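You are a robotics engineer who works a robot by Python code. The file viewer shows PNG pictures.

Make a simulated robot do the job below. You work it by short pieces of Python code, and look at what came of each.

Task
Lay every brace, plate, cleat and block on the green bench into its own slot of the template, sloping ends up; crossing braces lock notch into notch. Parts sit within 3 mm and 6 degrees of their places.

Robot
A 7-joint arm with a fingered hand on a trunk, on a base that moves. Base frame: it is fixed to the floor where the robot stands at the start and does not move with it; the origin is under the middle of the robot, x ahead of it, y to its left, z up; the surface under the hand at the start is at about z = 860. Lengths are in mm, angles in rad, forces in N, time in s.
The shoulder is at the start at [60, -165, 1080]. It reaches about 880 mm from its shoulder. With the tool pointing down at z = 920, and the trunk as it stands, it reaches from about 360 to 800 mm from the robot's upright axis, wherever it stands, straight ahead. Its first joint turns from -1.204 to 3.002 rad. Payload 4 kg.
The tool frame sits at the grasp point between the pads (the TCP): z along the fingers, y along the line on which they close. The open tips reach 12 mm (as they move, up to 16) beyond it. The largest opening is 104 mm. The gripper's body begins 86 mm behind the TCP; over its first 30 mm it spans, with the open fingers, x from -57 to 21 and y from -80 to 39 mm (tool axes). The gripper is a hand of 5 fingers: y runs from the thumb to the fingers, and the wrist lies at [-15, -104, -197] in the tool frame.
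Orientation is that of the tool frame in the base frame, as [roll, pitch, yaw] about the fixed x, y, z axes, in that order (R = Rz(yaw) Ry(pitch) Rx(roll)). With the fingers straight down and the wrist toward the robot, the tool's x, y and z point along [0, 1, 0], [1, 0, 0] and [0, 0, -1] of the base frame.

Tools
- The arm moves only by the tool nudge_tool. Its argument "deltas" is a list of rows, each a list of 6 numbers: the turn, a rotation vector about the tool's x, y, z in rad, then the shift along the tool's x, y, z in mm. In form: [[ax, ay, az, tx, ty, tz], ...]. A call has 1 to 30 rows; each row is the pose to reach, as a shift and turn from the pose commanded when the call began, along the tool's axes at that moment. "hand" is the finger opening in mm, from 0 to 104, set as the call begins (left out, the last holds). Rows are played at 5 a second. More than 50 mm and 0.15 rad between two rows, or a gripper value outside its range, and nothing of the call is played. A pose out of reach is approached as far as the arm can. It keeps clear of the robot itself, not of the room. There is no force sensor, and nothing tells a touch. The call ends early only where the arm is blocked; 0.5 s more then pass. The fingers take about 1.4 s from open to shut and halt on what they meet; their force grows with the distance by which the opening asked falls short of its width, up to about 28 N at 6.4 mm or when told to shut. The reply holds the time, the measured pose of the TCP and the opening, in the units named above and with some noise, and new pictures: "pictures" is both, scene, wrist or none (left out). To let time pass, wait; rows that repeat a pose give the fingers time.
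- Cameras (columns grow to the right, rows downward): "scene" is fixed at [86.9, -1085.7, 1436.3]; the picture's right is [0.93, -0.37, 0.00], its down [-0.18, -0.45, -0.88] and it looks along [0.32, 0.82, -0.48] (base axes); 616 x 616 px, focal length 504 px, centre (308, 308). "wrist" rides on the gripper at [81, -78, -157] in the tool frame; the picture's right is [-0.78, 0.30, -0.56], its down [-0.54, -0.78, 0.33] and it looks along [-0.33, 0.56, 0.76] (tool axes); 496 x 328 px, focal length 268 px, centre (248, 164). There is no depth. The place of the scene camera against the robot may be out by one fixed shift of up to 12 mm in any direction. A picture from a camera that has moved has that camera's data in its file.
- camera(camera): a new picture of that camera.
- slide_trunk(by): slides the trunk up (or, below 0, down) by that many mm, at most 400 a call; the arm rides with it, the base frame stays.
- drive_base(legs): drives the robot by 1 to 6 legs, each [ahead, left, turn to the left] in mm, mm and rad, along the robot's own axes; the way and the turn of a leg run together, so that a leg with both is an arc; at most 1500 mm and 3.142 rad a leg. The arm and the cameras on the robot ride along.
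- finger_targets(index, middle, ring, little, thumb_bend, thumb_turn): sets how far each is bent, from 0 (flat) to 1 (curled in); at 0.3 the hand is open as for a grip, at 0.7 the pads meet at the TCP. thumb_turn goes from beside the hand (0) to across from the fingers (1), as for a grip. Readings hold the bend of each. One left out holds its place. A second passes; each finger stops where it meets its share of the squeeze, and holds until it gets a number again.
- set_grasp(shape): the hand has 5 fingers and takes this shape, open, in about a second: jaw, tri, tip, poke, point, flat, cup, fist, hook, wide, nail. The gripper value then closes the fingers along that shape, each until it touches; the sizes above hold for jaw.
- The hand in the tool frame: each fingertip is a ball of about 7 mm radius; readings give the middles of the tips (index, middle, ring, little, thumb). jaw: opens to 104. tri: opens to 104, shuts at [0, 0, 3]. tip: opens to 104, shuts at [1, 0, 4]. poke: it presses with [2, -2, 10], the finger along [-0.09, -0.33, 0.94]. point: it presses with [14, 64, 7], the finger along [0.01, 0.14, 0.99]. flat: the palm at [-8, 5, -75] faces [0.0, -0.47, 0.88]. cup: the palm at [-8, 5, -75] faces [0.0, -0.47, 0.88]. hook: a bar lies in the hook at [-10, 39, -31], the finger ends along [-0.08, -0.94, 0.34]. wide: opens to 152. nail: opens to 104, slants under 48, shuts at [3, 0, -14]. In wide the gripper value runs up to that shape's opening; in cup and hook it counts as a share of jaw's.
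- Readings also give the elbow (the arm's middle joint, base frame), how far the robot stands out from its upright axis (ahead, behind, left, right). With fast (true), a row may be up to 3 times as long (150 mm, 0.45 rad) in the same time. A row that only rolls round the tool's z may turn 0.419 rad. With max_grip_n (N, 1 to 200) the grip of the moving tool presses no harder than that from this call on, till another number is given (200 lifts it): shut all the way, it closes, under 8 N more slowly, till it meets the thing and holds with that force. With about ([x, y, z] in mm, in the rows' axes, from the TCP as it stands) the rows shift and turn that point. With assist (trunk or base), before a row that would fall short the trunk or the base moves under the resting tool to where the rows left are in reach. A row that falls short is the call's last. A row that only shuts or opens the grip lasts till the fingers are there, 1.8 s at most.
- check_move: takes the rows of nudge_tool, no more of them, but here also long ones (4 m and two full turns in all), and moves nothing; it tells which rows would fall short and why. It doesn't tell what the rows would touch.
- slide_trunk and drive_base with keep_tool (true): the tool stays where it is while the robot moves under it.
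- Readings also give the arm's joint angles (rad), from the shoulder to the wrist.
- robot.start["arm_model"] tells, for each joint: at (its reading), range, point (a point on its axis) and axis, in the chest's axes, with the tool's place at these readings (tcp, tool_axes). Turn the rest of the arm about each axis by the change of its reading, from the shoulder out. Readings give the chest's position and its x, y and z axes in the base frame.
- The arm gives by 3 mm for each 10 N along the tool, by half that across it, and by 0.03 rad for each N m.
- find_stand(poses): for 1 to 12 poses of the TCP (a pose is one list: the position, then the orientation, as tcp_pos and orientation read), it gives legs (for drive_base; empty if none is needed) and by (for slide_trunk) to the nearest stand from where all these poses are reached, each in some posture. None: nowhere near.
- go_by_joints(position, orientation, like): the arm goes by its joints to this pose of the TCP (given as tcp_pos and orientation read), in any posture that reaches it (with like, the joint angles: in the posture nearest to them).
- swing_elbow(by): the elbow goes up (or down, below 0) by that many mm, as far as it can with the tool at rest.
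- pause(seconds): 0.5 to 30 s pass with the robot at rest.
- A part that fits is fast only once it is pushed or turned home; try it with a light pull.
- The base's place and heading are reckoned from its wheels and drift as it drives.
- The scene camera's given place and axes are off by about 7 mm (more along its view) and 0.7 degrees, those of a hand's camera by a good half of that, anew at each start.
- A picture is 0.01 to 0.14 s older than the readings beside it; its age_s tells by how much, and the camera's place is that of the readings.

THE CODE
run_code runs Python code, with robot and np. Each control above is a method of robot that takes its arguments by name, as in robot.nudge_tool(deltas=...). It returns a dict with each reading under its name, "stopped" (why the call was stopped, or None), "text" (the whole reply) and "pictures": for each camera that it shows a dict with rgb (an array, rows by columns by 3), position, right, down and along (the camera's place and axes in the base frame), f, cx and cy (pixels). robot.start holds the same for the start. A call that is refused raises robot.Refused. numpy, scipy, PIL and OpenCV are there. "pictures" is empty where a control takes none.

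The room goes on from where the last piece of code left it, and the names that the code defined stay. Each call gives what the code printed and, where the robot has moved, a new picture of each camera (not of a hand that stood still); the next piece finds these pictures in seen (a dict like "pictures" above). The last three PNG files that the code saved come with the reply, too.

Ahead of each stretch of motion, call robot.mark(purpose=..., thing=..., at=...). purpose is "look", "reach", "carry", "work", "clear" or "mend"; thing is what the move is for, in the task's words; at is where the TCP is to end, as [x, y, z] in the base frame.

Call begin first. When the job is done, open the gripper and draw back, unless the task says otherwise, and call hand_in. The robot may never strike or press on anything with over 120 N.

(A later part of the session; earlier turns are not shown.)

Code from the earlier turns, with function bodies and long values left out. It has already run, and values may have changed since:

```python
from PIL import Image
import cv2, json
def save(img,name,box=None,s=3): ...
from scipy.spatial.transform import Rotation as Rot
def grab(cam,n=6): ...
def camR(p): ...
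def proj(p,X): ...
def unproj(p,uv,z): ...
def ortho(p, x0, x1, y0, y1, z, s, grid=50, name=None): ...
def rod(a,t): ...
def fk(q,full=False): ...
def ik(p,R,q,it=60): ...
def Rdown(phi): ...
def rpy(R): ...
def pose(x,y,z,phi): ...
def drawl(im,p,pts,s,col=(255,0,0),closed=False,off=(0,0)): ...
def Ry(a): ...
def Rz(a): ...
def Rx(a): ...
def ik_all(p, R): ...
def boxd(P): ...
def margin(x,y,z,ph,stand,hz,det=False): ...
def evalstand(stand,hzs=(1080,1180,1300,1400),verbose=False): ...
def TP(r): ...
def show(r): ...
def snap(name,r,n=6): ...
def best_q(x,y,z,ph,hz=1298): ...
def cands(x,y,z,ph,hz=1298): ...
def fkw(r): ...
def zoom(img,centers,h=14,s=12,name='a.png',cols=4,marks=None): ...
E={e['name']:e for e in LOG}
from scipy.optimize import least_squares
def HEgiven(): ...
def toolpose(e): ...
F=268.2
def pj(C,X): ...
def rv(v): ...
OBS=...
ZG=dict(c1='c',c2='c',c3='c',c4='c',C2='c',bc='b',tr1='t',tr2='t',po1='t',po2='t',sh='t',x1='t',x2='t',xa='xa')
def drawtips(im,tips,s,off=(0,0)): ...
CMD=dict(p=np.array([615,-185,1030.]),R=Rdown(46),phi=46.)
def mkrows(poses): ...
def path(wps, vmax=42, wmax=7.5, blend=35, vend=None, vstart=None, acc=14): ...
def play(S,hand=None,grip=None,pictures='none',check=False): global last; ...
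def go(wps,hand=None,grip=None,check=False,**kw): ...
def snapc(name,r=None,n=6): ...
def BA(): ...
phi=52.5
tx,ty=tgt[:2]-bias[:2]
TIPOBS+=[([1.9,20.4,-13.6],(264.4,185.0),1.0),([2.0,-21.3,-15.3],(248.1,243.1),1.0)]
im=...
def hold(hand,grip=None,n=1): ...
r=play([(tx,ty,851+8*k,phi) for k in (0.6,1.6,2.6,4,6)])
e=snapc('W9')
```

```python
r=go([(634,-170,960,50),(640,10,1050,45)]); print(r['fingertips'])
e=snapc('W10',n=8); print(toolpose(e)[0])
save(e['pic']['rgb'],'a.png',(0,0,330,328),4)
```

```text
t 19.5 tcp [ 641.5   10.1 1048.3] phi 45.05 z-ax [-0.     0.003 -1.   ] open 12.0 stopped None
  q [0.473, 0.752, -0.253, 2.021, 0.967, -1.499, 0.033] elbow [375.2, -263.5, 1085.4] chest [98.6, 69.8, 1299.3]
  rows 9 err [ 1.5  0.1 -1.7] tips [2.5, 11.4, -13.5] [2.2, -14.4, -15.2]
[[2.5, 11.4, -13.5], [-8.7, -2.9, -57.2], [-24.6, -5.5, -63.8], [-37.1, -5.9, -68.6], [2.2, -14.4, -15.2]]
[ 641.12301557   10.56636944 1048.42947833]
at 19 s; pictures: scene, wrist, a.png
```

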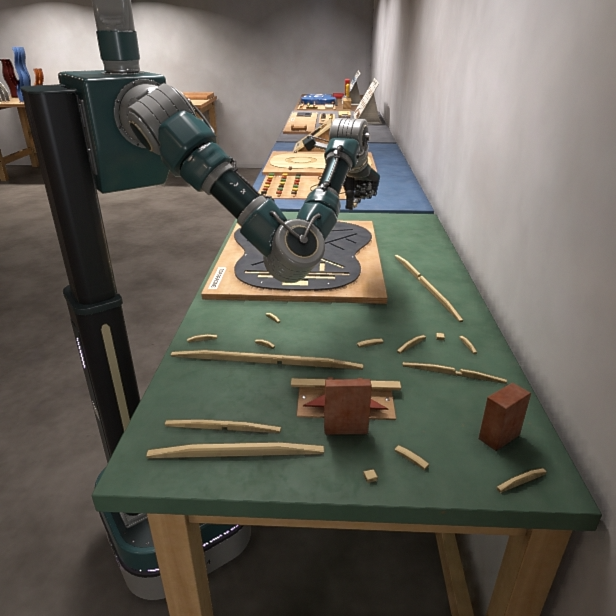

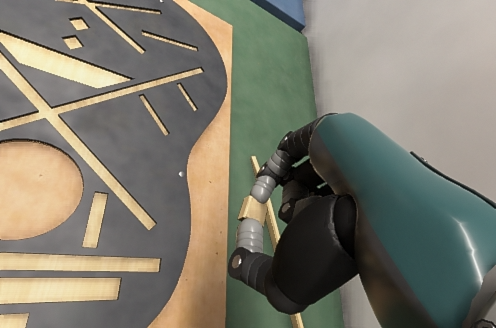

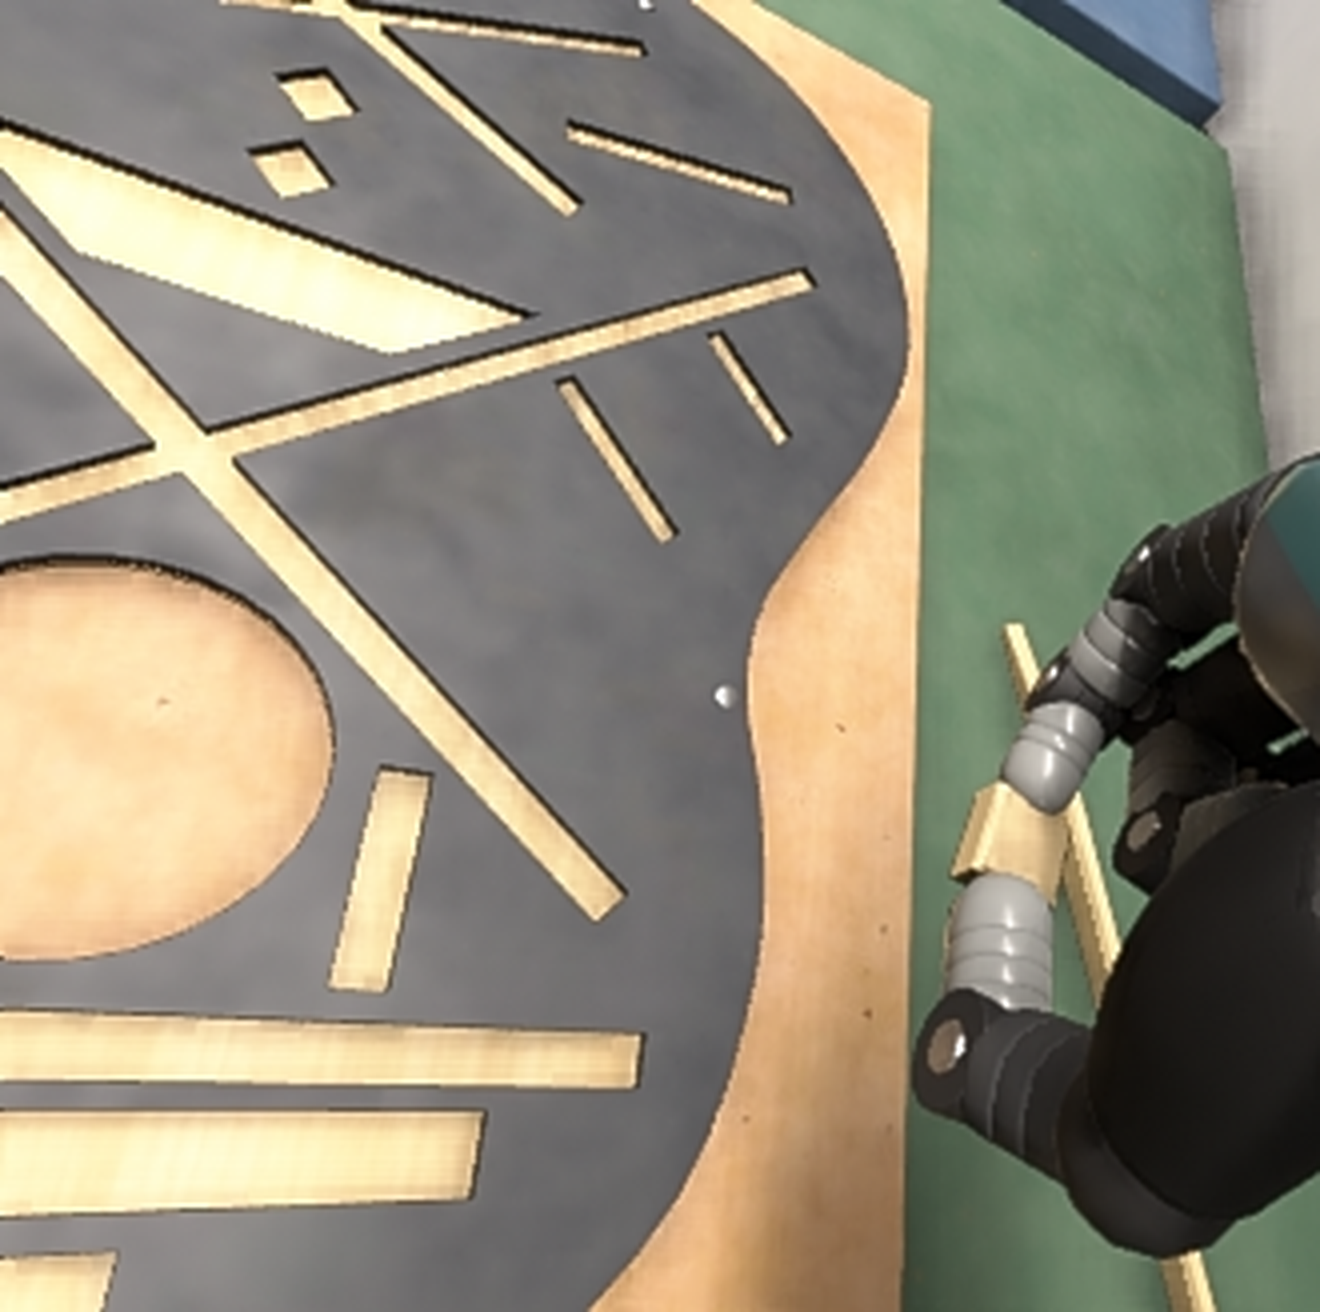

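```python
HGt,HGR=HEgiven(); 
he,d,X=BA(); Ct=(HGt+he[:3],HGR@rv(he[3:])); print(Ct[0])
def campic(e,pose=None):
    p,R=pose if pose is not None else e.get('pose',toolpose(e)); Rc=R@Ct[1]
    return dict(rgb=e['pic']['rgb'],position=p+R@Ct[0],right=Rc[:,0],down=Rc[:,1],along=Rc[:,2],f=F,cx=248.,cy=164.)
ortho(campic(E['W10']),450,850,-40,400,883,3.2,grid=20,name='a.png');
```

```text
cost 28.996874561228744 140 tipres [ 0.6 -0.9 -0.1  0.9  0.2  0.4  0.5 -1.3 -0.4  1.  -0.6 -0.4]
he [-1.1102  4.2591  3.931   0.0004  0.0076  0.0009] [0.9726 0.7025 1.2282 0.0031 0.0024 0.0036]
[[ 0.097  0.097  0.03  -0.    -0.    -0.   ]
 [-0.    -0.317  0.012 -0.001 -0.     0.   ]
 [ 1.903  0.662  0.11   0.    -0.    -0.002]
 [ 0.081 -0.13  -0.135  0.    -0.    -0.   ]
 [-0.254  0.324 -0.017 -0.     0.     0.   ]]
z sd [2.22169117 2.17829829 1.61915989 3.30604282]
c1 [ 630.4 -188.8  868.7]; c2 [ 643.  -199.1  868.7]; c3 [ 633.6 -211.3  868.7]; c4 [ 620.2 -201.6  868.7]; C2 [ 689.9 -331.5  868.7]; bc [ 659.3 -152.1  879.4]; tr1 [630.   -2.9 884.9]; tr2 [623.4 -16.2 884.9]; po1 [587.1  -5.8 884.9]; po2 [579.1 -24.3 884.9]; sh [596.   82.4 884.9]; x1 [636.2  35.7 884.9]; x2 [625.2  29.6 884.9]; xa [ 775.4 -290.9  865.2]; [  81.24279175  -73.94299792 -152.21644988]
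at 19 s; pictures: a.png
```

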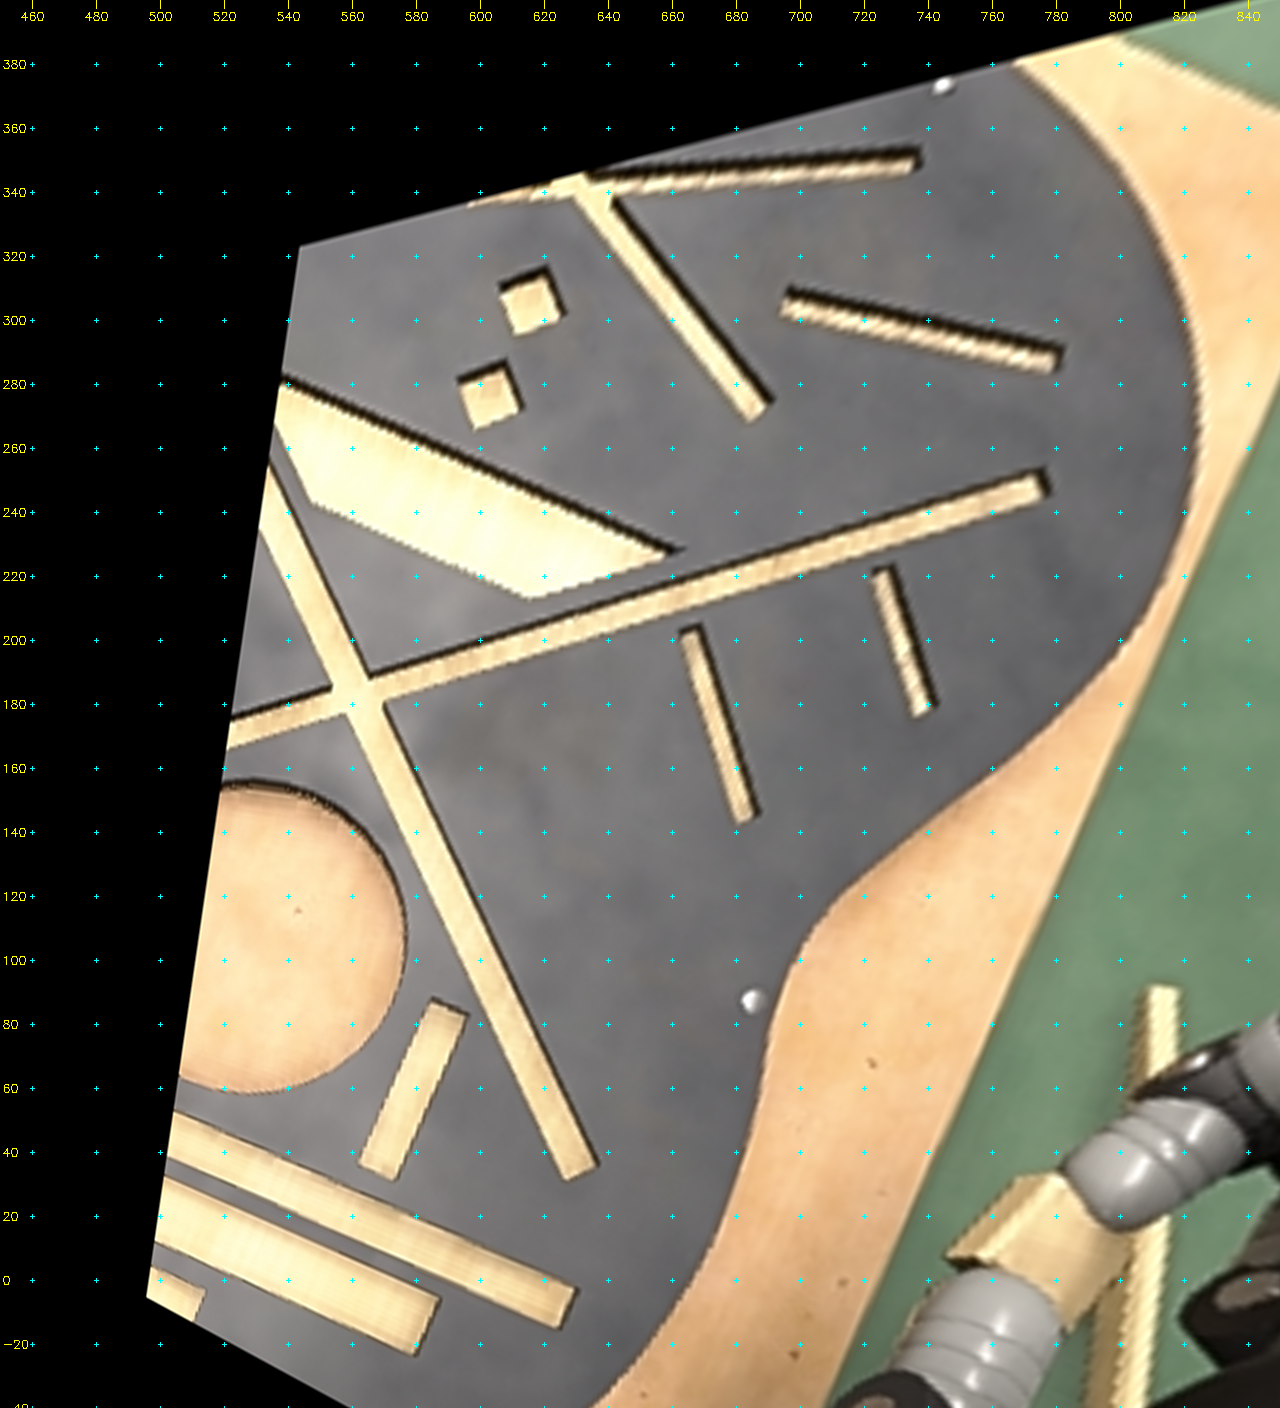

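```python
src=r'''
from scipy.ndimage import map_coordinates, gaussian_filter1d
def gray(e):
    if 'g' not in e:
        a=e['pic'].get('raw',e['pic']['rgb']).astype(np.float32); e['g']=a@np.array([0.4,0.45,0.15],np.float32)
    return e['g']
def rect(c,ang,L,W):
    a=np.array([np.cos(ang),np.sin(ang)]); b=np.array([-a[1],a[0]]); c=np.asarray(c)
    return np.array([c-a*L/2-b*W/2,c+a*L/2-b*W/2,c+a*L/2+b*W/2,c-a*L/2+b*W/2])
def mirror(P): return (P*[-1,1])[::-1]
def slotpolys(M):
    S={}
    for n,(a,b,k) in dict(X=('X1','X2','X'),T=('T1','T2','T')).items():
        ang,l0,l1,v0=M[k+'a'],M[k+'l0'],M[k+'l1'],(0 if k=='X' else M['Tv'])
        d=np.array([np.cos(ang),np.sin(ang)]); c=np.array([0,v0])+d*(l1-l0)/2
        S[a]=rect(c,ang,l0+l1,M[a+'w']); S[b]=mirror(rect(c,ang,l0+l1,M[b+'w']))
    for k,(a,b) in dict(F1=('FR1','FL1'),F2=('FR2','FL2'),F3=('FR3','FL3'),SH=('SHR','SHL')).items():
        S[a]=rect((M[k+'u'],M[k+'v']),M[k+'a'],M[k+'L'],M[k+'W']); S[b]=mirror(S[a])
    for k in ('TR','POP','NB','TB'): S[k]=rect((0,M[k+'v']),0,M[k+'L'],M[k+'W'])
    for k in ('CA','CB','CC'): S[k]=rect((0,M[k+'v']),np.pi/4,M['CW'],M['CW'])
    S['BP']=np.array([[-M['BPu0'],M['BPv0']],[M['BPu0'],M['BPv0']],[M['BPu1'],M['BPv1']],[-M['BPu1'],M['BPv1']]])
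    return S
def t2w(M,P,z=None):
    c,s=np.cos(M['th']),np.sin(M['th']); P=np.asarray(P,float)
    xy=P[...,:2]@np.array([[c,s],[-s,c]])+[M['ox'],M['oy']]
    return np.concatenate([xy,np.full(xy.shape[:-1]+(1,),M['zt'] if z is None else z)],-1)
def w2t(M,P):
    c,s=np.cos(M['th']),np.sin(M['th']); return (np.asarray(P,float)[...,:2]-[M['ox'],M['oy']])@np.array([[c,-s],[s,c]])
def camof(pose,ct=None):
    ct=ct or Ct; return (pose[0]+pose[1]@ct[0],pose[1]@ct[1])
HANDPOLY=np.array([[240,135],[285,122],[305,105],[360,105],[496,190],[496,328],[195,328],[195,285],[218,255],[228,200]],np.int32)
def handmask(extra=None):
    m=np.ones((328,496),np.uint8); cv2.fillPoly(m,[HANDPOLY],0); m[:3]=0; m[-3:]=0; m[:,:3]=0; m[:,-3:]=0
    for P in (extra or []): 
        h=cv2.convexHull(np.round(np.clip(P,-3000,3000)).astype(np.int32)); cv2.fillPoly(m,[h],0); cv2.polylines(m,[h],True,0,5)
    return m
def profile(g,a,b,n,rng):
    ts=np.linspace(0,1,max(3,int(np.linalg.norm(b-a)*1.5))); ss=np.arange(-rng,rng+0.01,0.25)
    P=a+ts[:,None,None]*(b-a)+ss[None,:,None]*n
    return ss,map_coordinates(g,[P[...,1]-0.5,P[...,0]-0.5],order=1,mode='nearest').mean(0)
def findedge(ss,pr,sign,thr):
    d=gaussian_filter1d(pr,1.6,order=1,mode='nearest')*4
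    d=np.abs(d) if sign==0 else d*sign
    i=int(np.argmax(d))
    if i<2 or i>len(d)-3 or d[i]<thr: return None
    o=0.5*(d[i-1]-d[i+1])/(d[i-1]-2*d[i]+d[i+1]-1e-9)
    return ss[i]+o*0.25,d[i]
def inpoly(P,pt,m=0): return cv2.pointPolygonTest(P.astype(np.float32),(float(pt[0]),float(pt[1])),True)>-m
def measure_slots(e,M,pose,rng=2.5,skip=(),mask=None,chunk=10):
    # returns (slot,edge,frac,kind,point) ; kind 0 top edge against bright floor, 1 floor edge against black wall, 2 top edge against black wall
    g=gray(e); C=camof(pose); S=slotpolys(M); mask=handmask() if mask is None else mask; out=[]; cu=w2t(M,C[0])
    other=dict(X1='X2',X2='X1',T1='T2',T2='T1')
    for k,P in S.items():
        if k in skip: continue
        for j in range(4):
            A,B=P[j],P[(j+1)%4]; L=np.linalg.norm(B-A); d=(B-A)/L; nin=np.array([-d[1],d[0]])
            far=(cu-A)@nin>0
            fr=np.linspace(0,1,max(2,int(L/2))); 
            W3=t2w(M,A+fr[:,None]*(B-A)); dep=(W3-C[0])@C[1][:,2]
            if dep.max()<60: continue
            mm=np.median(dep[dep>60])/F; nch=max(1,int(L/(chunk*mm)))
            mg=min(0.3,2.2*mm/L); ed=np.linspace(mg,1-mg,nch+1)
            for f0,f1 in zip(ed[:-1],ed[1:]):
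                q0_,q1_=A+f0*(B-A),A+f1*(B-A); qm=(q0_+q1_)/2
                if k in other and any(inpoly(S[other[k]],q,5) for q in (q0_,q1_,qm)): continue
                T=t2w(M,[q0_,q1_,qm,qm+nin]); 
                if ((T-C[0])@C[1][:,2]).min()<60: continue
                top=pj(C,T); flo=pj(C,T-[0,0,M['t']])
                t_=top[1]-top[0]; t_/=np.linalg.norm(t_); n=np.array([-t_[1],t_[0]]); n*=np.sign(n@(top[3]-top[2]))
                wall=(flo[2]-top[2])@n
                todo=[(0,top,1)] if wall<0.15 else ([(1,flo,1)]+([(2,top,-1)] if wall>2.2 else []) if wall>1.0 else [(3,flo,1)])
                for kind,uv,sg in todo:
                    ok=all(0<=q[0]<496 and 0<=q[1]<328 and mask[int(q[1]),int(q[0])] for q in (uv[0],uv[1],uv[2]+3*n,uv[2]-3*n))
                    if not ok: continue
                    # the floor must be visible here
                    if kind in (1,3):
                        sh=(cu-qm)*M['t']/(C[0][2]-M['zt']+M['t'])
                        if not all(inpoly(P,q+sh,-1.2*mm if kind==1 and 0 else 0.05) for q in (q0_,q1_)): continue
                    wpx=abs((top[3]-top[2])@n)*np.abs((P-A)@nin).max()-max(wall,0)
                    if wpx<2: continue
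                    ss,pr=profile(g,uv[0],uv[1],n,rng+0.5); r_=findedge(ss,pr,sg,15 if kind==2 else 22)
                    if r_ is None: continue
                    out.append((k,j,(f0+f1)/2,kind,uv[2]+r_[0]*n,n))
    return out
def packm(ms,keys):
    return dict(s=np.array([keys.index(m[0]) for m in ms]),j=np.array([m[1] for m in ms]),f=np.array([m[2] for m in ms]),kind=np.array([m[3] for m in ms]),uv=np.array([m[4] for m in ms]),n=np.array([m[5] for m in ms]))
def edgeres(pk,M,PA,C):
    A=PA[pk['s'],pk['j']]; B=PA[pk['s'],(pk['j']+1)%4]; Q=A+pk['f'][:,None]*(B-A)
    W=t2w(M,Q); fl=(pk['kind']==1)|(pk['kind']==3); W[fl,2]-=M['t']
    W2=W+np.c_[t2w(M,Q+(B-A)/np.linalg.norm(B-A,axis=1)[:,None])[:,:2]-W[:,:2],np.zeros(len(W))]
    a=pj(C,W); t_=pj(C,W2)-a; t_/=np.linalg.norm(t_,axis=1)[:,None]; n=np.c_[-t_[:,1],t_[:,0]]; n*=np.sign((n*pk['n']).sum(1))[:,None]
    bias=np.array([M['b0'],M['b1'],M['b2'],M['b3']])[pk['kind']]
    return ((pk['uv']-a)*n).sum(1)-bias
def drawslots(e,M,pose,s=3,box=(0,0,330,328),name='a.png',ms=None,im=None):
    x0,y0,x1,y1=box
    if im is None: im=cv2.resize(e['pic']['rgb'][y0:y1,x0:x1],None,fx=s,fy=s,interpolation=cv2.INTER_CUBIC)
    C=camof(pose)
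    for k,P in slotpolys(M).items():
        for j in range(4):
            W=t2w(M,np.linspace(P[j],P[(j+1)%4],30)); W=W[(W-C[0])@C[1][:,2]>40]
            if len(W)>1: cv2.polylines(im,[np.round(((pj(C,W)-[x0,y0])*s-0.5)*16).astype(np.int32)],False,(255,0,0),1,cv2.LINE_AA,4)
    for m in (ms or []): cv2.circle(im,tuple(np.round((m[4]-[x0,y0])*s).astype(int)),2,[(0,0,255),(0,200,0),(0,255,255),(255,0,255)][m[3]],-1)
    if name: Image.fromarray(im).save(name)
    return im
'''
exec(src); open('lib1.py','w').write(src)
M=dict(ox=560.,oy=183.,th=np.radians(-24),zt=883.,t=4.3,b0=0.,b1=0.,b2=0.,b3=0.)
def seg(k,a,b,W):
    a,b=w2t(M,a),w2t(M,b); c=(a+b)/2; d=b-a
    M.update({k+'u':c[0],k+'v':c[1],k+'a':np.arctan2(d[1],d[0]),k+'L':np.linalg.norm(d),k+'W':W})
for nm,p_ in dict(X1=(776.5,249.5),X2=(631.5,34),T1=(738,351),T2=(688,271.5),Tc=(634,343),TR=(627.5,-8.5),POP=(583.5,-14),NB=(514,-3),BP1=(663,228),BP0=(615,212.5),BP0l=(547.5,243),CA=(603,277),CB=(616,306),CC=(652,385),TB=(665,412)).items(): print(nm,np.round(w2t(M,p_),1))
seg('F3',(695.5,306),(781,287.5),9); seg('F2',(666,204),(684,144),7); seg('F1',(726,222.5),(739,177.5),7); seg('SH',(568,34),(590.5,85.5),13)
print(M)
```

```text
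X1 [170.7 148.8]
X2 [ 125.9 -107. ]
T1 [ 94.3 225.9]
T2 [ 80.9 132.9]
Tc [  2.5 176.3]
TR [ 139.6 -147.5]
POP [ 101.6 -170.4]
NB [  33.6 -188.6]
BP1 [75.8 83. ]
BP0 [38.2 49.3]
BP0l [-35.8  49.7]
CA [  1.  103.4]
CB [  1.1 135.1]
CC [  1.9 222. ]
TB [  2.8 251.9]
{'ox': 560.0, 'oy': 183.0, 'th': np.float64(-0.4188790204786391), 'zt': 883.0, 't': 4.3, 'b0': 0.0, 'b1': 0.0, 'b2': 0.0, 'b3': 0.0, 'F3u': np.float64(116.57318467492135), 'F3v': np.float64(176.41660243510722), 'F3a': np.float64(0.20578968192258468), 'F3L': np.float64(87.47856880402193), 'F3W': 9, 'F2u': np.float64(108.7183574165813), 'F2v': np.float64(38.55280483493362), 'F2a': np.float64(-0.8604605118383905), 'F2L': np.float64(62.64183905346331), 'F2W': 7, 'F1u': np.float64(150.67206851106005), 'F1v': np.float64(85.69234371049976), 'F1a': np.float64(-0.8706851043979623), 'F1L': np.float64(46.84015371452148), 'F1W': 7, 'SHu': np.float64(67.71604131871244), 'SHv': np.float64(-104.76479727524139), 'SHa': np.float64(1.577774329982565), 'SHL': np.float64(56.200533805294036), 'SHW': 13}
at 19 s; pictures: none, as the robot has not moved
```

```python
src=r'''
def fitall(views,free,rng=2.0,fithe=True,verbose=True,remeasure=True):
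    global Ct
    keys=list(slotpolys(M)); PK={}
    for v in views:
        e=E[v]
        if 'pose' not in e: e['pose']=toolpose(e)
        if remeasure or 'ms' not in e: e['ms']=measure_slots(e,M,e['pose'],rng,skip=e.get('skip',()),mask=e.get('mask'))
        PK[v]=packm(e['ms'],keys) if len(e['ms']) else None
    TPs={v:toolpose(E[v]) for v in views}
    d0=np.array([np.r_[E[v]['pose'][0]-TPs[v][0],Rot.from_matrix(E[v]['pose'][1]@TPs[v][1].T).as_rotvec()] for v in views])
    he0=np.r_[Ct[0]-HGt,Rot.from_matrix(HGR.T@Ct[1]).as_rotvec()]
    names=[n for n in ZG if ZG[n] in ('c','b') and n!='C2']; 
    x0=np.r_[he0,d0.ravel(),[M[k] for k in free],np.ravel([X[n][:2] for n in names]),X['c1'][2],X['bc'][2]]; nv=len(views); m0=np.array([M[k] for k in free])
    def un(x):
        Mm=dict(M); Mm.update(zip(free,x[6+6*nv:6+6*nv+len(free)])); y=x[6+6*nv+len(free):]
        XX={n:np.r_[y[2*i:2*i+2],y[-2] if ZG[n]=='c' else y[-1]] for i,n in enumerate(names)}
        return x[:6],x[6:6+6*nv].reshape(-1,6),Mm,XX
    psd=np.array([0.02 if (k=='th' or k.endswith('a')) else (0.2 if k in('b0','b1','b2','b3') else 3.) for k in free])
    mp=np.where([k in ('b0','b1','b2','b3') for k in free],0,m0)
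    def rob(r): return np.sign(r)*np.sqrt(4*np.log1p(r*r/4))
    def f(x,det=False):
        he,d,Mm,XX=un(x); ct=(HGt+he[:3],HGR@rv(he[3:])); PA=np.array(list(slotpolys(Mm).values()))
        res=[he[:3]/3,he[3:]/0.005,(np.array([Mm[k] for k in free])-mp)/psd,d.ravel()/np.tile([.65,.65,.65,.0012,.0012,.0012],nv)]
        res+=[(pj(ct,t)-uv)/s for t,uv,s in TIPOBS]
        res+=[[(XX[n][k]-X[n][k])/20 for n in names for k in range(3)]]
        for i,v in enumerate(views):
            C=camof((TPs[v][0]+d[i,:3],rv(d[i,3:])@TPs[v][1]),ct)
            if PK[v] is not None:
                r_=edgeres(PK[v],Mm,PA,C); res.append(rob(r_/0.2))
                if det: print(v,len(r_),'rms %.2f'%np.sqrt(np.mean(np.minimum(r_**2,1))),np.round(d[i,:3],1),np.round(d[i,3:]*1e3,1))
            if v in OBS: res+=[(pj(C,XX[n])-OBS[v][n])/0.35 for n in OBS[v] if n in XX]
        return np.concatenate(res)
    s=least_squares(f,x0,x_scale='jac',max_nfev=12); he,d,Mm,XX=un(s.x); M.update(Mm); X.update(XX); Ct=(HGt+he[:3],HGR@rv(he[3:]))
    for i,v in enumerate(views): E[v]['pose']=(TPs[v][0]+d[i,:3],rv(d[i,3:])@TPs[v][1])
    if verbose:
        f(s.x,True); sd=np.sqrt(np.diag(np.linalg.pinv(s.jac.T@s.jac)))
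        print('Ct',np.round(Ct[0],2),np.round(he[3:],4),'sd',np.round(sd[:6],4),'cleat top',X['c1'][2],'board',X['bc'][2])
        print('; '.join('%s %.*f(%.*f)'%(k,4 if psd[i]<0.1 else 2,M[k],4 if psd[i]<0.1 else 2,sd[6+6*nv+i]) for i,k in enumerate(free)))
'''
exec(src); open('lib2.py','w').write(src)
M.update(th=np.radians(-24.45),Xa=np.radians(41.0),Xl0=165.,Xl1=226.4,X1w=10.,X2w=11.,Ta=np.radians(28.3),Tl0=91.,Tl1=105.,Tv=176.3,T1w=8.,T2w=9.,
  TRv=-146.5,TRL=281.,TRW=14.,POPv=-169.6,POPL=206.,POPW=20.,NBv=-204.,NBL=70.,NBW=32.,TBv=252.,TBL=68.,TBW=24.,CAv=103.4,CBv=135.1,CCv=222.,CW=16.5,BPu0=37.,BPv0=49.5,BPu1=75.5,BPv1=83.3)
M['Xa']=np.radians(41.45)
seg('F3',(695.5,306),(781,287.5),9); seg('F2',(666,204),(684,144),7); seg('F1',(726,222.5),(739,177.5),7); seg('SH',(568,34),(590.5,85.5),13)
allfree=list(M)
for v in ('W10','W2','W1n','W3'): E[v]['pose']=toolpose(E[v])
fitall(['W10','W2','W1n','W3','W4'],['ox','oy','th','zt'],rng=3,verbose=False)
fitall(['W10','W2','W1n','W3','W4'],allfree,rng=3,verbose=False)
fitall(['W10','W2','W1n','W3','W4'],allfree,rng=1.5)
drawslots(E['W10'],M,E['W10']['pose'],4,(0,0,240,328),ms=E['W10']['ms']);
```

```text
W10 218 rms 0.08 [-0.3  0.   0.2] [-0.   0.2 -0.5]
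W2 79 rms 0.05 [0.3 0.  0.2] [ 0.4 -0.4  0. ]
W1n 48 rms 0.07 [-0.  -0.1 -0. ] [-0.4  0.   0.4]
W3 12 rms 0.07 [ 0.3 -0.2 -0.2] [-0.  -0.1 -0.2]
Ct [  81.47  -74.12 -152.45] [0.0004 0.0082 0.0018] sd [0.7534 0.5779 1.0481 0.0021 0.0017 0.0022] cleat top 867.5085915491976 board 878.9024746416826
ox 561.53(1.07); oy 183.27(0.88); th -0.4194(0.0028); zt 884.41(1.20); t 3.96(0.23); b0 -0.09(0.11); b1 -0.12(0.12); b2 -0.30(0.09); b3 -0.05(0.09); F3u 115.65(2.94); F3v 175.12(0.83); F3a 0.2068(0.0057); F3L 87.48(3.00); F3W 8.45(0.37); F2u 106.98(0.31); F2v 37.05(0.19); F2a -0.8574(0.0065); F2L 62.43(0.44); F2W 7.42(0.29); F1u 148.85(0.99); F1v 84.77(1.06); F1a -0.8520(0.0114); F1L 47.26(2.69); F1W 7.51(0.38); SHu 66.02(0.19); SHv -105.92(0.30); SHa 1.5711(0.0030); SHL 56.42(0.29); SHW 12.64(0.20); Xa 0.7155(0.0006); Xl0 165.24(0.42); Xl1 225.19(0.81); X1w 9.10(0.19); X2w 11.69(0.16); Ta 0.4884(0.0042); Tl0 90.21(0.40); Tl1 105.00(3.00); Tv 173.95(0.67); T1w 7.33(1.02); T2w 10.34(0.33); TRv -148.96(0.37); TRL 276.51(0.73); TRW 13.58(0.18); POPv -171.99(0.42); POPL 200.62(0.60); POPW 19.53(0.17); NBv -205.41(1.40); NBL 64.58(0.49); NBW 31.30(2.69); TBv 252.00(3.00); TBL 68.00(3.00); TBW 24.00(3.00); CAv 101.93(0.38); CBv 133.84(0.52); CCv 222.00(3.00); CW 16.78(0.26); BPu0 37.32(0.38); BPv0 48.63(0.22); BPu1 75.06(0.61); BPv1 81.32(0.30)
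at 19 s; pictures: a.png
```

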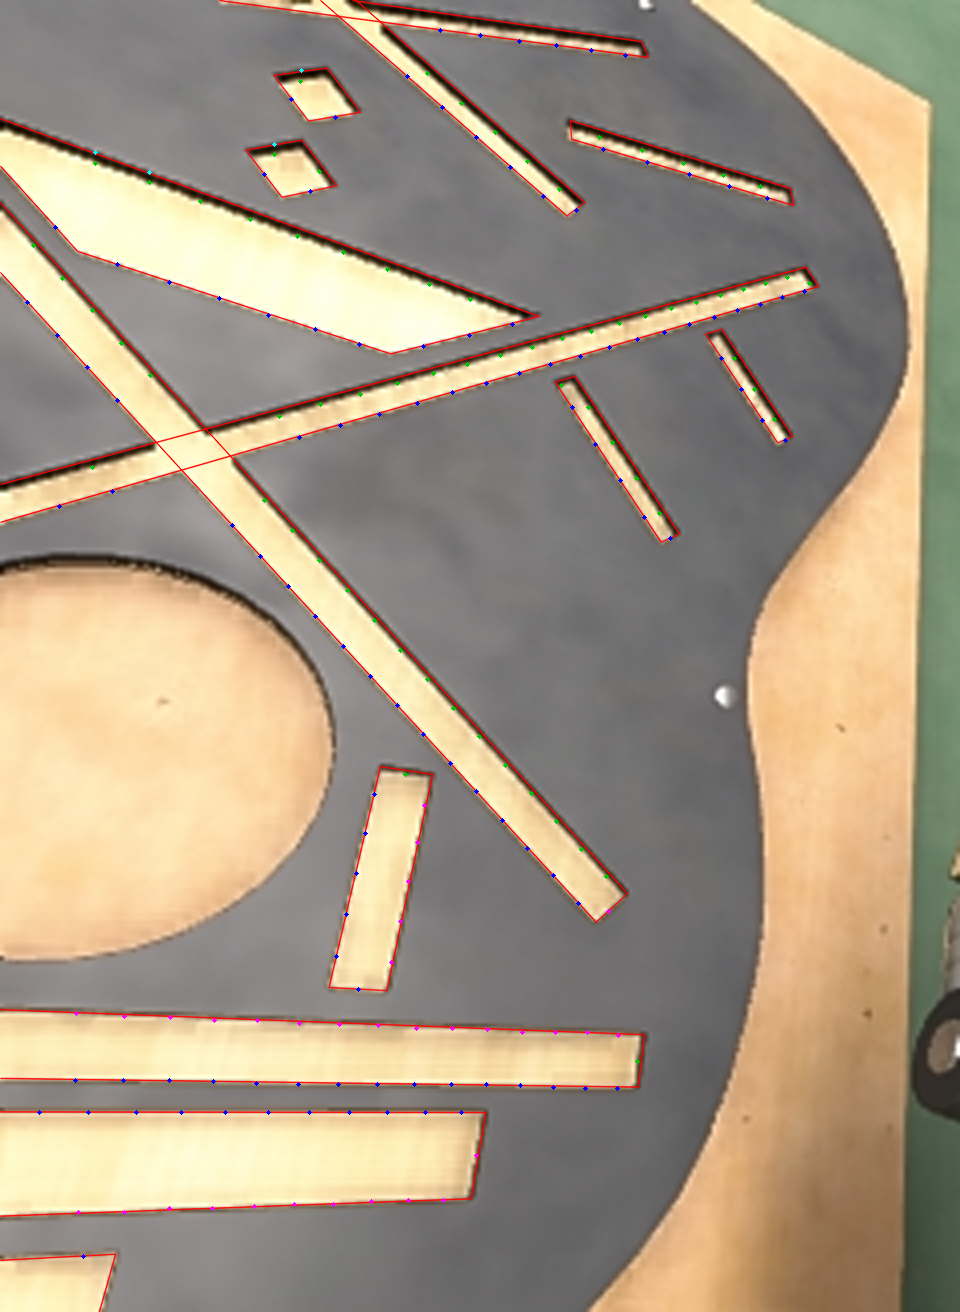

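```python
src=r'''
def part_edges(G):
    # edges of a convex part in its own frame (x along, y across, z up, origin under its middle): (a,b,n1,n2,tag)
    if 'poly' in G or G.get('kind')=='trap':
        P=np.array([[-G['a0'],-G['W']/2],[G['a0'],-G['W']/2],[G['a1'],G['W']/2],[-G['a1'],G['W']/2]]); H=G['H']; out=[]; ns=[]
        for j in range(4):
            d=P[(j+1)%4]-P[j]; ns.append(np.r_[d[1],-d[0],0]/np.linalg.norm(d))
        for j in range(4):
            a,b=P[j],P[(j+1)%4]
            out+=[(np.r_[a,H],np.r_[b,H],ns[j],np.array([0,0,1.]),'top'),(np.r_[a,0],np.r_[b,0],ns[j],np.array([0,0,-1.]),'bot'),(np.r_[a,0],np.r_[a,H],ns[j],ns[j-1],'ver')]
        return out
    L,W,H=G['L'],G['W'],G['H']; ex,ey,ez=np.eye(3)
    if 'he' in G: prof=[(-L/2,G['he']),(-L/2+G['r0'],H),(L/2-G.get('r1',G['r0']),H),(L/2,G['he'])]
    else: prof=[(-L/2,H),(L/2,H)]
    out=[]; tn=[]
    for (x0,z0),(x1,z1) in zip(prof[:-1],prof[1:]):
        n=np.array([z0-z1,0,x1-x0]); tn.append(n/np.linalg.norm(n))
    ch=G.get('ch',0)
    for s in (-1,1):
        y=s*W/2
        out.append((np.array([-L/2,y,0]),np.array([L/2,y,0]),s*ey,-ez,'bot'))
        for i,((x0,z0),(x1,z1)) in enumerate(zip(prof[:-1],prof[1:])): out.append((np.array([x0,y,z0]),np.array([x1,y,z1]),s*ey,tn[i],'top'))
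        x=s*L/2; h=prof[0][1]
        out.append((np.array([x,-W/2,0]),np.array([x,W/2,0]),s*ex,-ez,'bot'))
        out.append((np.array([x,-W/2,h]),np.array([x,W/2,h]),s*ex,tn[0 if s<0 else -1],'top'))
        for s2 in (-1,1): out.append((np.array([x,s2*W/2,0]),np.array([x,s2*W/2,h]),s*ex,s2*ey,'ver'))
    return out
FLIP=np.diag([1.,-1,-1])
def ppose(G):   # pose of the part in the world (or, with G['hand'], in the tool frame)
    R=Rz(G['yaw'])@Ry(G.get('pit',0))@Rx(G.get('rol',0)); p=np.array([G['x'],G['y'],G['z']])
    return (p,FLIP@R) if G.get('hand') else (p,R)
def partcam(G,e):
    C=Ct if G.get('hand') else camof(e.get('pose') or toolpose(e)); p,R=ppose(G)
    return (R.T@(C[0]-p),R.T@C[1])
BODY=np.array([[283,135],[305,108],[360,105],[496,190],[496,328],[235,328],[250,275],[270,235],[268,200]],np.int32)
def fingermask(e,grow=0.8):
    m=np.ones((328,496),np.uint8); cv2.fillPoly(m,[BODY],0); m[:3]=0; m[-3:]=0; m[:,:3]=0; m[:,-3:]=0
    ft=np.array(e['r']['fingertips']); nail=e['r']['shape']=='nail' and e['r']['opening']<48
    L=[(ft[0],6.6,[0,0.72,-0.7] if nail else [0,0.4,-0.9]),(ft[4],8.2,[0.15,-0.72,-0.68] if nail else [0,-0.3,-0.95])]
    if e['r']['shape'] in('jaw','tri'): L+=[(ft[1],6.6,[0,0.4,-0.9])]
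    if e['r']['shape']=='jaw': L+=[(ft[2],6.6,[0,0.4,-0.9])]
    for t,rad,d in L:
        for k in np.arange(0,45,2.):
            c=t+k*np.array(d); dep=(c-Ct[0])@Ct[1][:,2]; uv=pj(Ct,c)
            cv2.circle(m,tuple(np.round((uv-0.5)*16).astype(int)),int(16*((rad+(2.5 if k>12 else 0))*F/dep+grow)),0,-1,8,4)
    return m
def measure_part(G,e,rng=2.,chunk=6,tags=('top','bot','ver'),mask=None,thr=9):
    C=partcam(G,e); g=gray(e); mask=fingermask(e) if mask is None else mask; out=[]
    ED=part_edges(G); vis=[((C[0]-a)@n1>0,(C[0]-a)@n2>0) for a,b,n1,n2,t in ED]
    cen=np.array([0,0,G['H']/3])
    for i,(a,b,n1,n2,tag) in enumerate(ED):
        v1,v2=vis[i]
        if not(v1 or v2) or tag not in tags: continue
        Lm=np.linalg.norm(b-a); dep=np.array([(a-C[0])@C[1][:,2],(b-C[0])@C[1][:,2]])
        if dep.max()<50: continue
        mm=max(dep.mean(),120)/F; nch=max(1,int(Lm/(chunk*mm))); mg=min(0.3,1.3*mm/Lm); ed=np.linspace(mg,1-mg,nch+1)
        for f0,f1 in zip(ed[:-1],ed[1:]):
            Q=a+np.array([f0,f1,(f0+f1)/2])[:,None]*(b-a)
            if ((Q-C[0])@C[1][:,2]).min()<50: continue
            if 'skipx' in G and any(x0<Q[:2,0].max() and Q[:2,0].min()<x1 for x0,x1 in G['skipx']): continue
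            uv=pj(C,Q); t_=uv[1]-uv[0]
            if np.linalg.norm(t_)<1.5: continue
            t_/=np.linalg.norm(t_); n=np.array([-t_[1],t_[0]])
            # n points into the visible (top, if both) face
            nf,no=(n2,n1) if v2 else (n1,n2); inw=np.cross(nf,b-a); inw*=-np.sign(inw@no); inw/=np.linalg.norm(inw)
            n*=np.sign(n@(pj(C,Q[2]+inw)-uv[2]))
            if not all(0<=q[0]<496 and 0<=q[1]<328 and mask[int(q[1]),int(q[0])] for q in (uv[0],uv[1],uv[2]+1.5*n,uv[2]-1.5*n)): continue
            # a side face must be wide enough to be told from the top edge
            if tag in('top','bot') and v1:
                h=np.interp(Q[2,0],[-G.get('L',1e3)/2,-G.get('L',1e3)/2+G.get('r0',1),G.get('L',1e3)/2-G.get('r1',G.get('r0',1)),G.get('L',1e3)/2],[G.get('he',G['H']),G['H'],G['H'],G.get('he',G['H'])])
                w=abs((pj(C,np.r_[Q[2,:2],0])-pj(C,np.r_[Q[2,:2],h]))@n)
                if tag=='bot' and w<2.2: continue
            else: w=9
            ss,pr=profile(g,uv[0],uv[1],n,min(rng,max(1,w*0.6))+0.5 if tag=='bot' else rng+0.5)
            sg=1 if (tag=='top' and not v1 and not G.get('dark')) else 0
            r_=findedge(ss,pr,sg,thr)
            if r_ is None: continue
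            k=int(np.argmin(abs(ss-r_[0]))); pol=np.sign(pr[min(k+2,len(pr)-1)]-pr[max(k-2,0)])
            out.append((i,(f0+f1)/2,uv[2]+r_[0]*n,n,pol,min(1,r_[1]/35)))
    return out
def partres(G,e,ms):
    if not ms: return np.zeros(0)
    C=partcam(G,e); ED=part_edges(G); A=np.array([ED[m[0]][0] for m in ms]); B=np.array([ED[m[0]][1] for m in ms]); f=np.array([m[1] for m in ms])[:,None]
    a=pj(C,A+f*(B-A)); t_=pj(C,A+(f+0.01)*(B-A))-a; t_/=np.linalg.norm(t_,axis=1)[:,None]; n=np.c_[-t_[:,1],t_[:,0]]; n*=np.sign((n*np.array([m[3] for m in ms])).sum(1))[:,None]
    return (((np.array([m[2] for m in ms])-a)*n).sum(1)+0.1*np.array([m[4] for m in ms]))*np.array([m[5] for m in ms])
def fitpart(G,views,free,prior=None,rngs=(3,2,1.2),verbose=True,extra=None,**kw):
    # free: {name: prior sd}
    ks=list(free); p0=np.array([(prior or {}).get(k,G.get(k,0.)) for k in ks],float); sd=np.array([free[k] for k in ks],float)
    for rng in rngs:
        MS=[measure_part(G,E[v],rng,**kw) for v in views]
        def f(x):
            H=dict(G); H.update(zip(ks,x)); r=np.concatenate([partres(H,E[v],ms) for v,ms in zip(views,MS)])/(0.2 if rng<1.6 else 0.4)
            return np.r_[np.sign(r)*np.sqrt(2*np.log1p(r*r/2)),(x-p0)/sd,(extra(H) if extra else [])]
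        s=least_squares(f,np.array([G.get(k,0.) for k in ks],float),x_scale='jac'); G.update(zip(ks,map(float,s.x)))
    er=np.sqrt(np.diag(np.linalg.pinv(s.jac.T@s.jac))); r=np.concatenate([partres(G,E[v],ms) for v,ms in zip(views,MS)])
    if verbose: print('n',len(r),'med %.2f out %d |'%(np.median(abs(r)) if len(r) else -1,(abs(r)>0.5).sum()),' '.join(('%s %.2f(%.2f)deg'%(k,np.degrees(G[k]),np.degrees(er[i])) if k in('yaw','pit','rol') else '%s %.2f(%.2f)'%(k,G[k],er[i])) for i,k in enumerate(ks)))
    G['_ms']=dict(zip(views,MS)); return G
def drawpart(G,v,s=8,box=None,name=None,pad=14,im=None,col=(0,0,255),dots=True):
    e=E[v]; C=partcam(G,e); ED=part_edges(G)
    if box is None:
        Q=np.concatenate([np.linspace(a,b,12) for a,b,_,_,_ in ED]); Q=Q[(Q-C[0])@C[1][:,2]>40]; uv=pj(C,Q); uv=uv[(uv[:,0]>0)&(uv[:,0]<330)&(uv[:,1]>0)&(uv[:,1]<328)]
        box=(max(0,int(uv[:,0].min())-pad),max(0,int(uv[:,1].min())-pad),min(496,int(uv[:,0].max())+pad),min(328,int(uv[:,1].max())+pad))
        s=min(s,max(2,int(900/max(box[2]-box[0],box[3]-box[1]))))
    x0,y0,x1,y1=box
    if im is None: im=cv2.resize(e['pic']['rgb'][y0:y1,x0:x1],None,fx=s,fy=s,interpolation=cv2.INTER_CUBIC)
    for a,b,n1,n2,t in ED:
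        if (C[0]-a)@n1>0 or (C[0]-a)@n2>0:
            W=np.linspace(a,b,20); W=W[(W-C[0])@C[1][:,2]>40]
            if len(W)>1: cv2.polylines(im,[np.round(((pj(C,W)-[x0,y0])*s-0.5)*16).astype(np.int32)],False,col,1,cv2.LINE_AA,4)
    if dots:
        for m in G.get('_ms',{}).get(v,[]): cv2.circle(im,tuple(np.round((m[2]-[x0,y0])*s).astype(int)),2,(255,0,0),-1)
    if name: Image.fromarray(im).save(name)
    return im
def row(ims,name='a.png'):
    h=max(i.shape[0] for i in ims); Image.fromarray(np.hstack([np.pad(i,((0,h-i.shape[0]),(0,4),(0,0))) for i in ims])).save(name)
'''
exec(src); open('lib3.py','w').write(src)
cc=np.mean([X[k] for k in ('c1','c2','c3','c4')],0)
GC=dict(x=cc[0],y=cc[1],z=861.5,yaw=np.radians(-38),L=16.,W=16.,H=6.)
fitpart(GC,['W1n','W2','W3','W4'],dict(x=3,y=3,z=3,yaw=.05,L=1,W=1,H=2))
GH=dict(hand=True,x=2.5,y=-1.2,z=-7.5,yaw=0.,pit=0.,rol=0.,L=GC['L'],W=GC['W'],H=GC['H'])
fitpart(GH,['W9','W10'],dict(x=3,y=1,z=2,yaw=.1,pit=.2,rol=.1))
row([drawpart(GC,'W3',10),drawpart(GC,'W4',10),drawpart(GH,'W9',10)])
```

```text
n 45 med 0.09 out 2 | x 632.73(0.25) y -200.23(0.05) z 860.63(0.48) yaw -37.98(0.45)deg L 15.83(0.10) W 15.79(0.11) H 6.23(0.32)
n 22 med 0.08 out 0 | x 0.99(0.41) y 0.86(0.51) z -6.02(0.74) yaw 1.10(0.68)deg pit 0.86(0.70)deg rol 1.45(1.85)deg
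at 19 s; pictures: a.png
```

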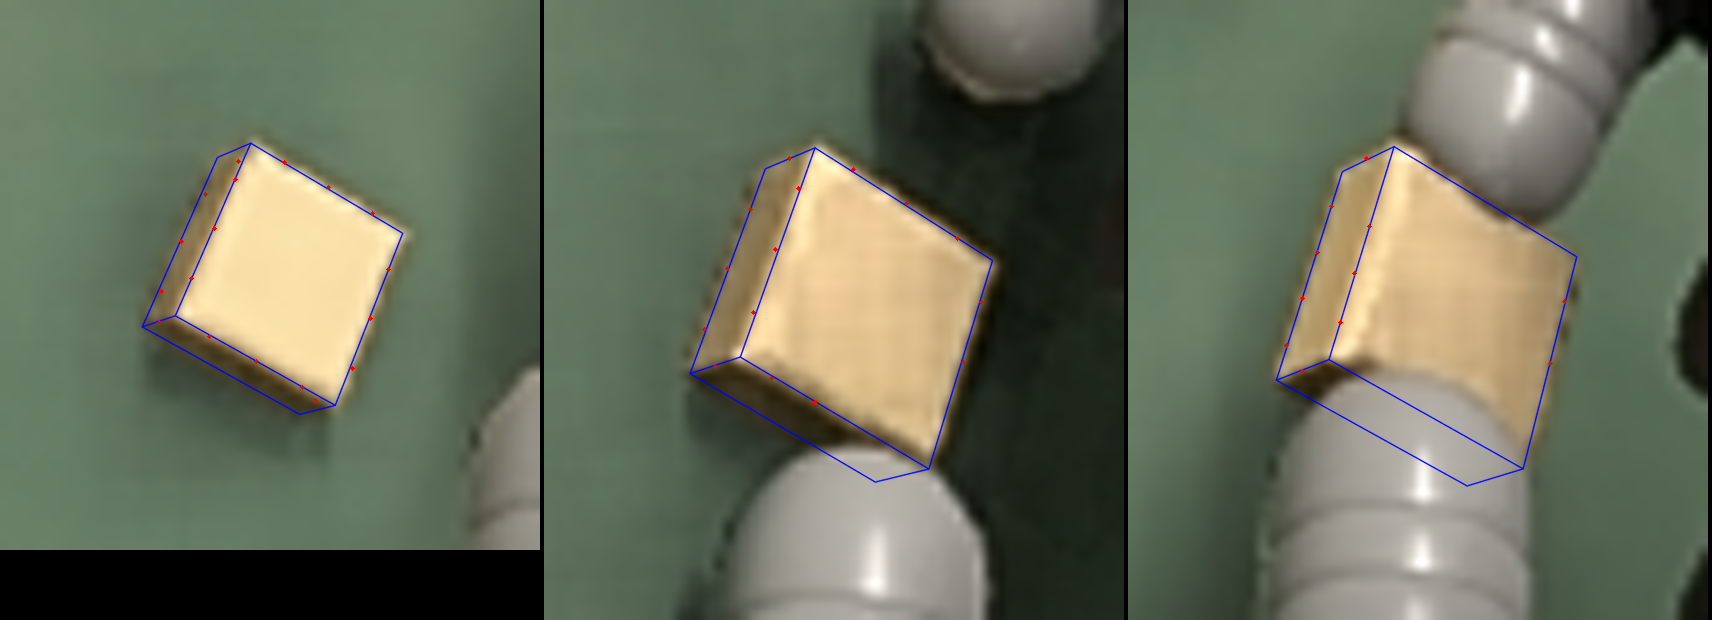

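```python
GH.update(z=-7.8); fitpart(GH,['W10'],dict(x=3,y=1,z=0.3,yaw=.1,pit=.05,rol=.03))
def slotpose(k):
    P=slotpolys(M)[k]; c=t2w(M,P.mean(0)); d=t2w(M,P[1])-t2w(M,P[0]); return c,np.degrees(np.arctan2(d[1],d[0]))
def target(G,k,phi0,h,sym=180,off=(0,0)):
    # tool pose that puts the held part's underside h above the template's top, over slot k
    c,ang=slotpose(k); c=c+Rz(np.radians(ang))@np.r_[off,0]; p,R=ppose(G); ax=Rdown(phi0)@R[:,0]; a=np.degrees(np.arctan2(ax[1],ax[0]))
    phi=phi0+(ang-a+sym/2)%sym-sym/2
    return np.r_[c+[0,0,h]-Rdown(phi)@p,phi]
T=target(GH,'CA',21,12,90); print(T)
robot.mark(purpose='carry',thing='cleat',at=list(map(float,T[:3]-[0,0,12])))
r=go([(T[0],T[1]-10,965,T[3]),T]); print(r['fingertips'])
e=snapc('W11',n=8)
def locate(v,rngs=(4,2.5,1.3),G=None,verbose=True,skip=()):
    e=E[v]; keys=list(slotpolys(M)); PA=np.array(list(slotpolys(M).values())); tp=toolpose(e); d=np.zeros(6)
    if 'pose' in e: d=np.r_[e['pose'][0]-tp[0],Rot.from_matrix(e['pose'][1]@tp[1].T).as_rotvec()]
    e['skip']=tuple(skip)+tuple(PLACED)
    for rng in rngs:
        pose=(tp[0]+d[:3],rv(d[3:])@tp[1]); ex=[]
        for H in ([G] if G else [])+list(PLACED.values()):
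            C=Ct if H.get('hand') else camof(pose); p,R=ppose(H); Q=np.concatenate([np.linspace(a,b,8) for a,b,_,_,_ in part_edges(H)])@R.T+p; Q=Q[(Q-C[0])@C[1][:,2]>30]
            if len(Q)>2: ex.append(pj(C,Q))
        e['mask']=handmask(ex)&fingermask(e,2)
        e['ms']=measure_slots(e,M,pose,rng,skip=e['skip'],mask=e['mask'])
        if len(e['ms'])<4: e['pose']=pose; print('few edges'); return pose
        pk=packm(e['ms'],keys)
        def f(d):
            r=edgeres(pk,M,PA,camof((tp[0]+d[:3],rv(d[3:])@tp[1])))/(0.15 if rng<2 else 0.4)
            return np.r_[np.sign(r)*np.sqrt(2*np.log1p(r*r/2)),d/[.7,.7,.7,.0013,.0013,.0013]]
        s=least_squares(f,d,x_scale='jac'); d=s.x
    e['pose']=(tp[0]+d[:3],rv(d[3:])@tp[1]); r=edgeres(pk,M,PA,camof(e['pose'])); sd=np.sqrt(np.diag(np.linalg.inv(s.jac.T@s.jac)))
    if verbose: print(v,'n',len(r),'med %.2f out %d'%(np.median(abs(r)),(abs(r)>0.5).sum()),'vs readings',np.round(d[:3],1),np.round(d[3:]*1e3,1),'sd',np.round(sd[:3],2),'| vs cmd',np.round(e['pose'][0]-e['cmd'][0],2),np.round(1e3*Rot.from_matrix(e['pose'][1]@e['cmd'][1].T).as_rotvec(),1))
    return e['pose']
PLACED={}
locate('W11',G=GH); drawslots(e,M,e['pose'],4,(0,0,330,328),ms=e['ms']);
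```

```text
n 11 med 0.04 out 1 | x 1.63(0.19) y 0.08(0.27) z -7.67(0.29) yaw 0.75(0.71)deg pit 2.25(0.95)deg rol 0.97(1.43)deg
[603.52567568 274.80790761 888.73357906  20.21992172]
t 22.2 tcp [603.  274.8 887.9] phi 20.01 z-ax [-0.006 -0.    -1.   ] open 11.9 stopped None
  q [0.531, 0.133, -0.871, 1.627, 0.042, -1.407, 0.789] elbow [376.7, -58.7, 1013.1] chest [97.9, 72.1, 1298.3]
  rows 11 err [-0.5 -0.  -0.8] tips [2.5, 11.4, -13.5] [2.2, -14.4, -15.2]
[[2.5, 11.4, -13.5], [-8.7, -2.9, -57.2], [-24.6, -5.5, -63.8], [-37.1, -5.9, -68.6], [2.2, -14.4, -15.2]]
W11 n 148 med 0.18 out 11 vs readings [0.2 0.  0.2] [-0.4 -3.3 -0.9] sd [0.03 0.03 0.08] | vs cmd [-1.1   0.39 -0.8 ] [ 0.9  2.3 -3.3]
at 22 s; pictures: scene, wrist, a.png
```

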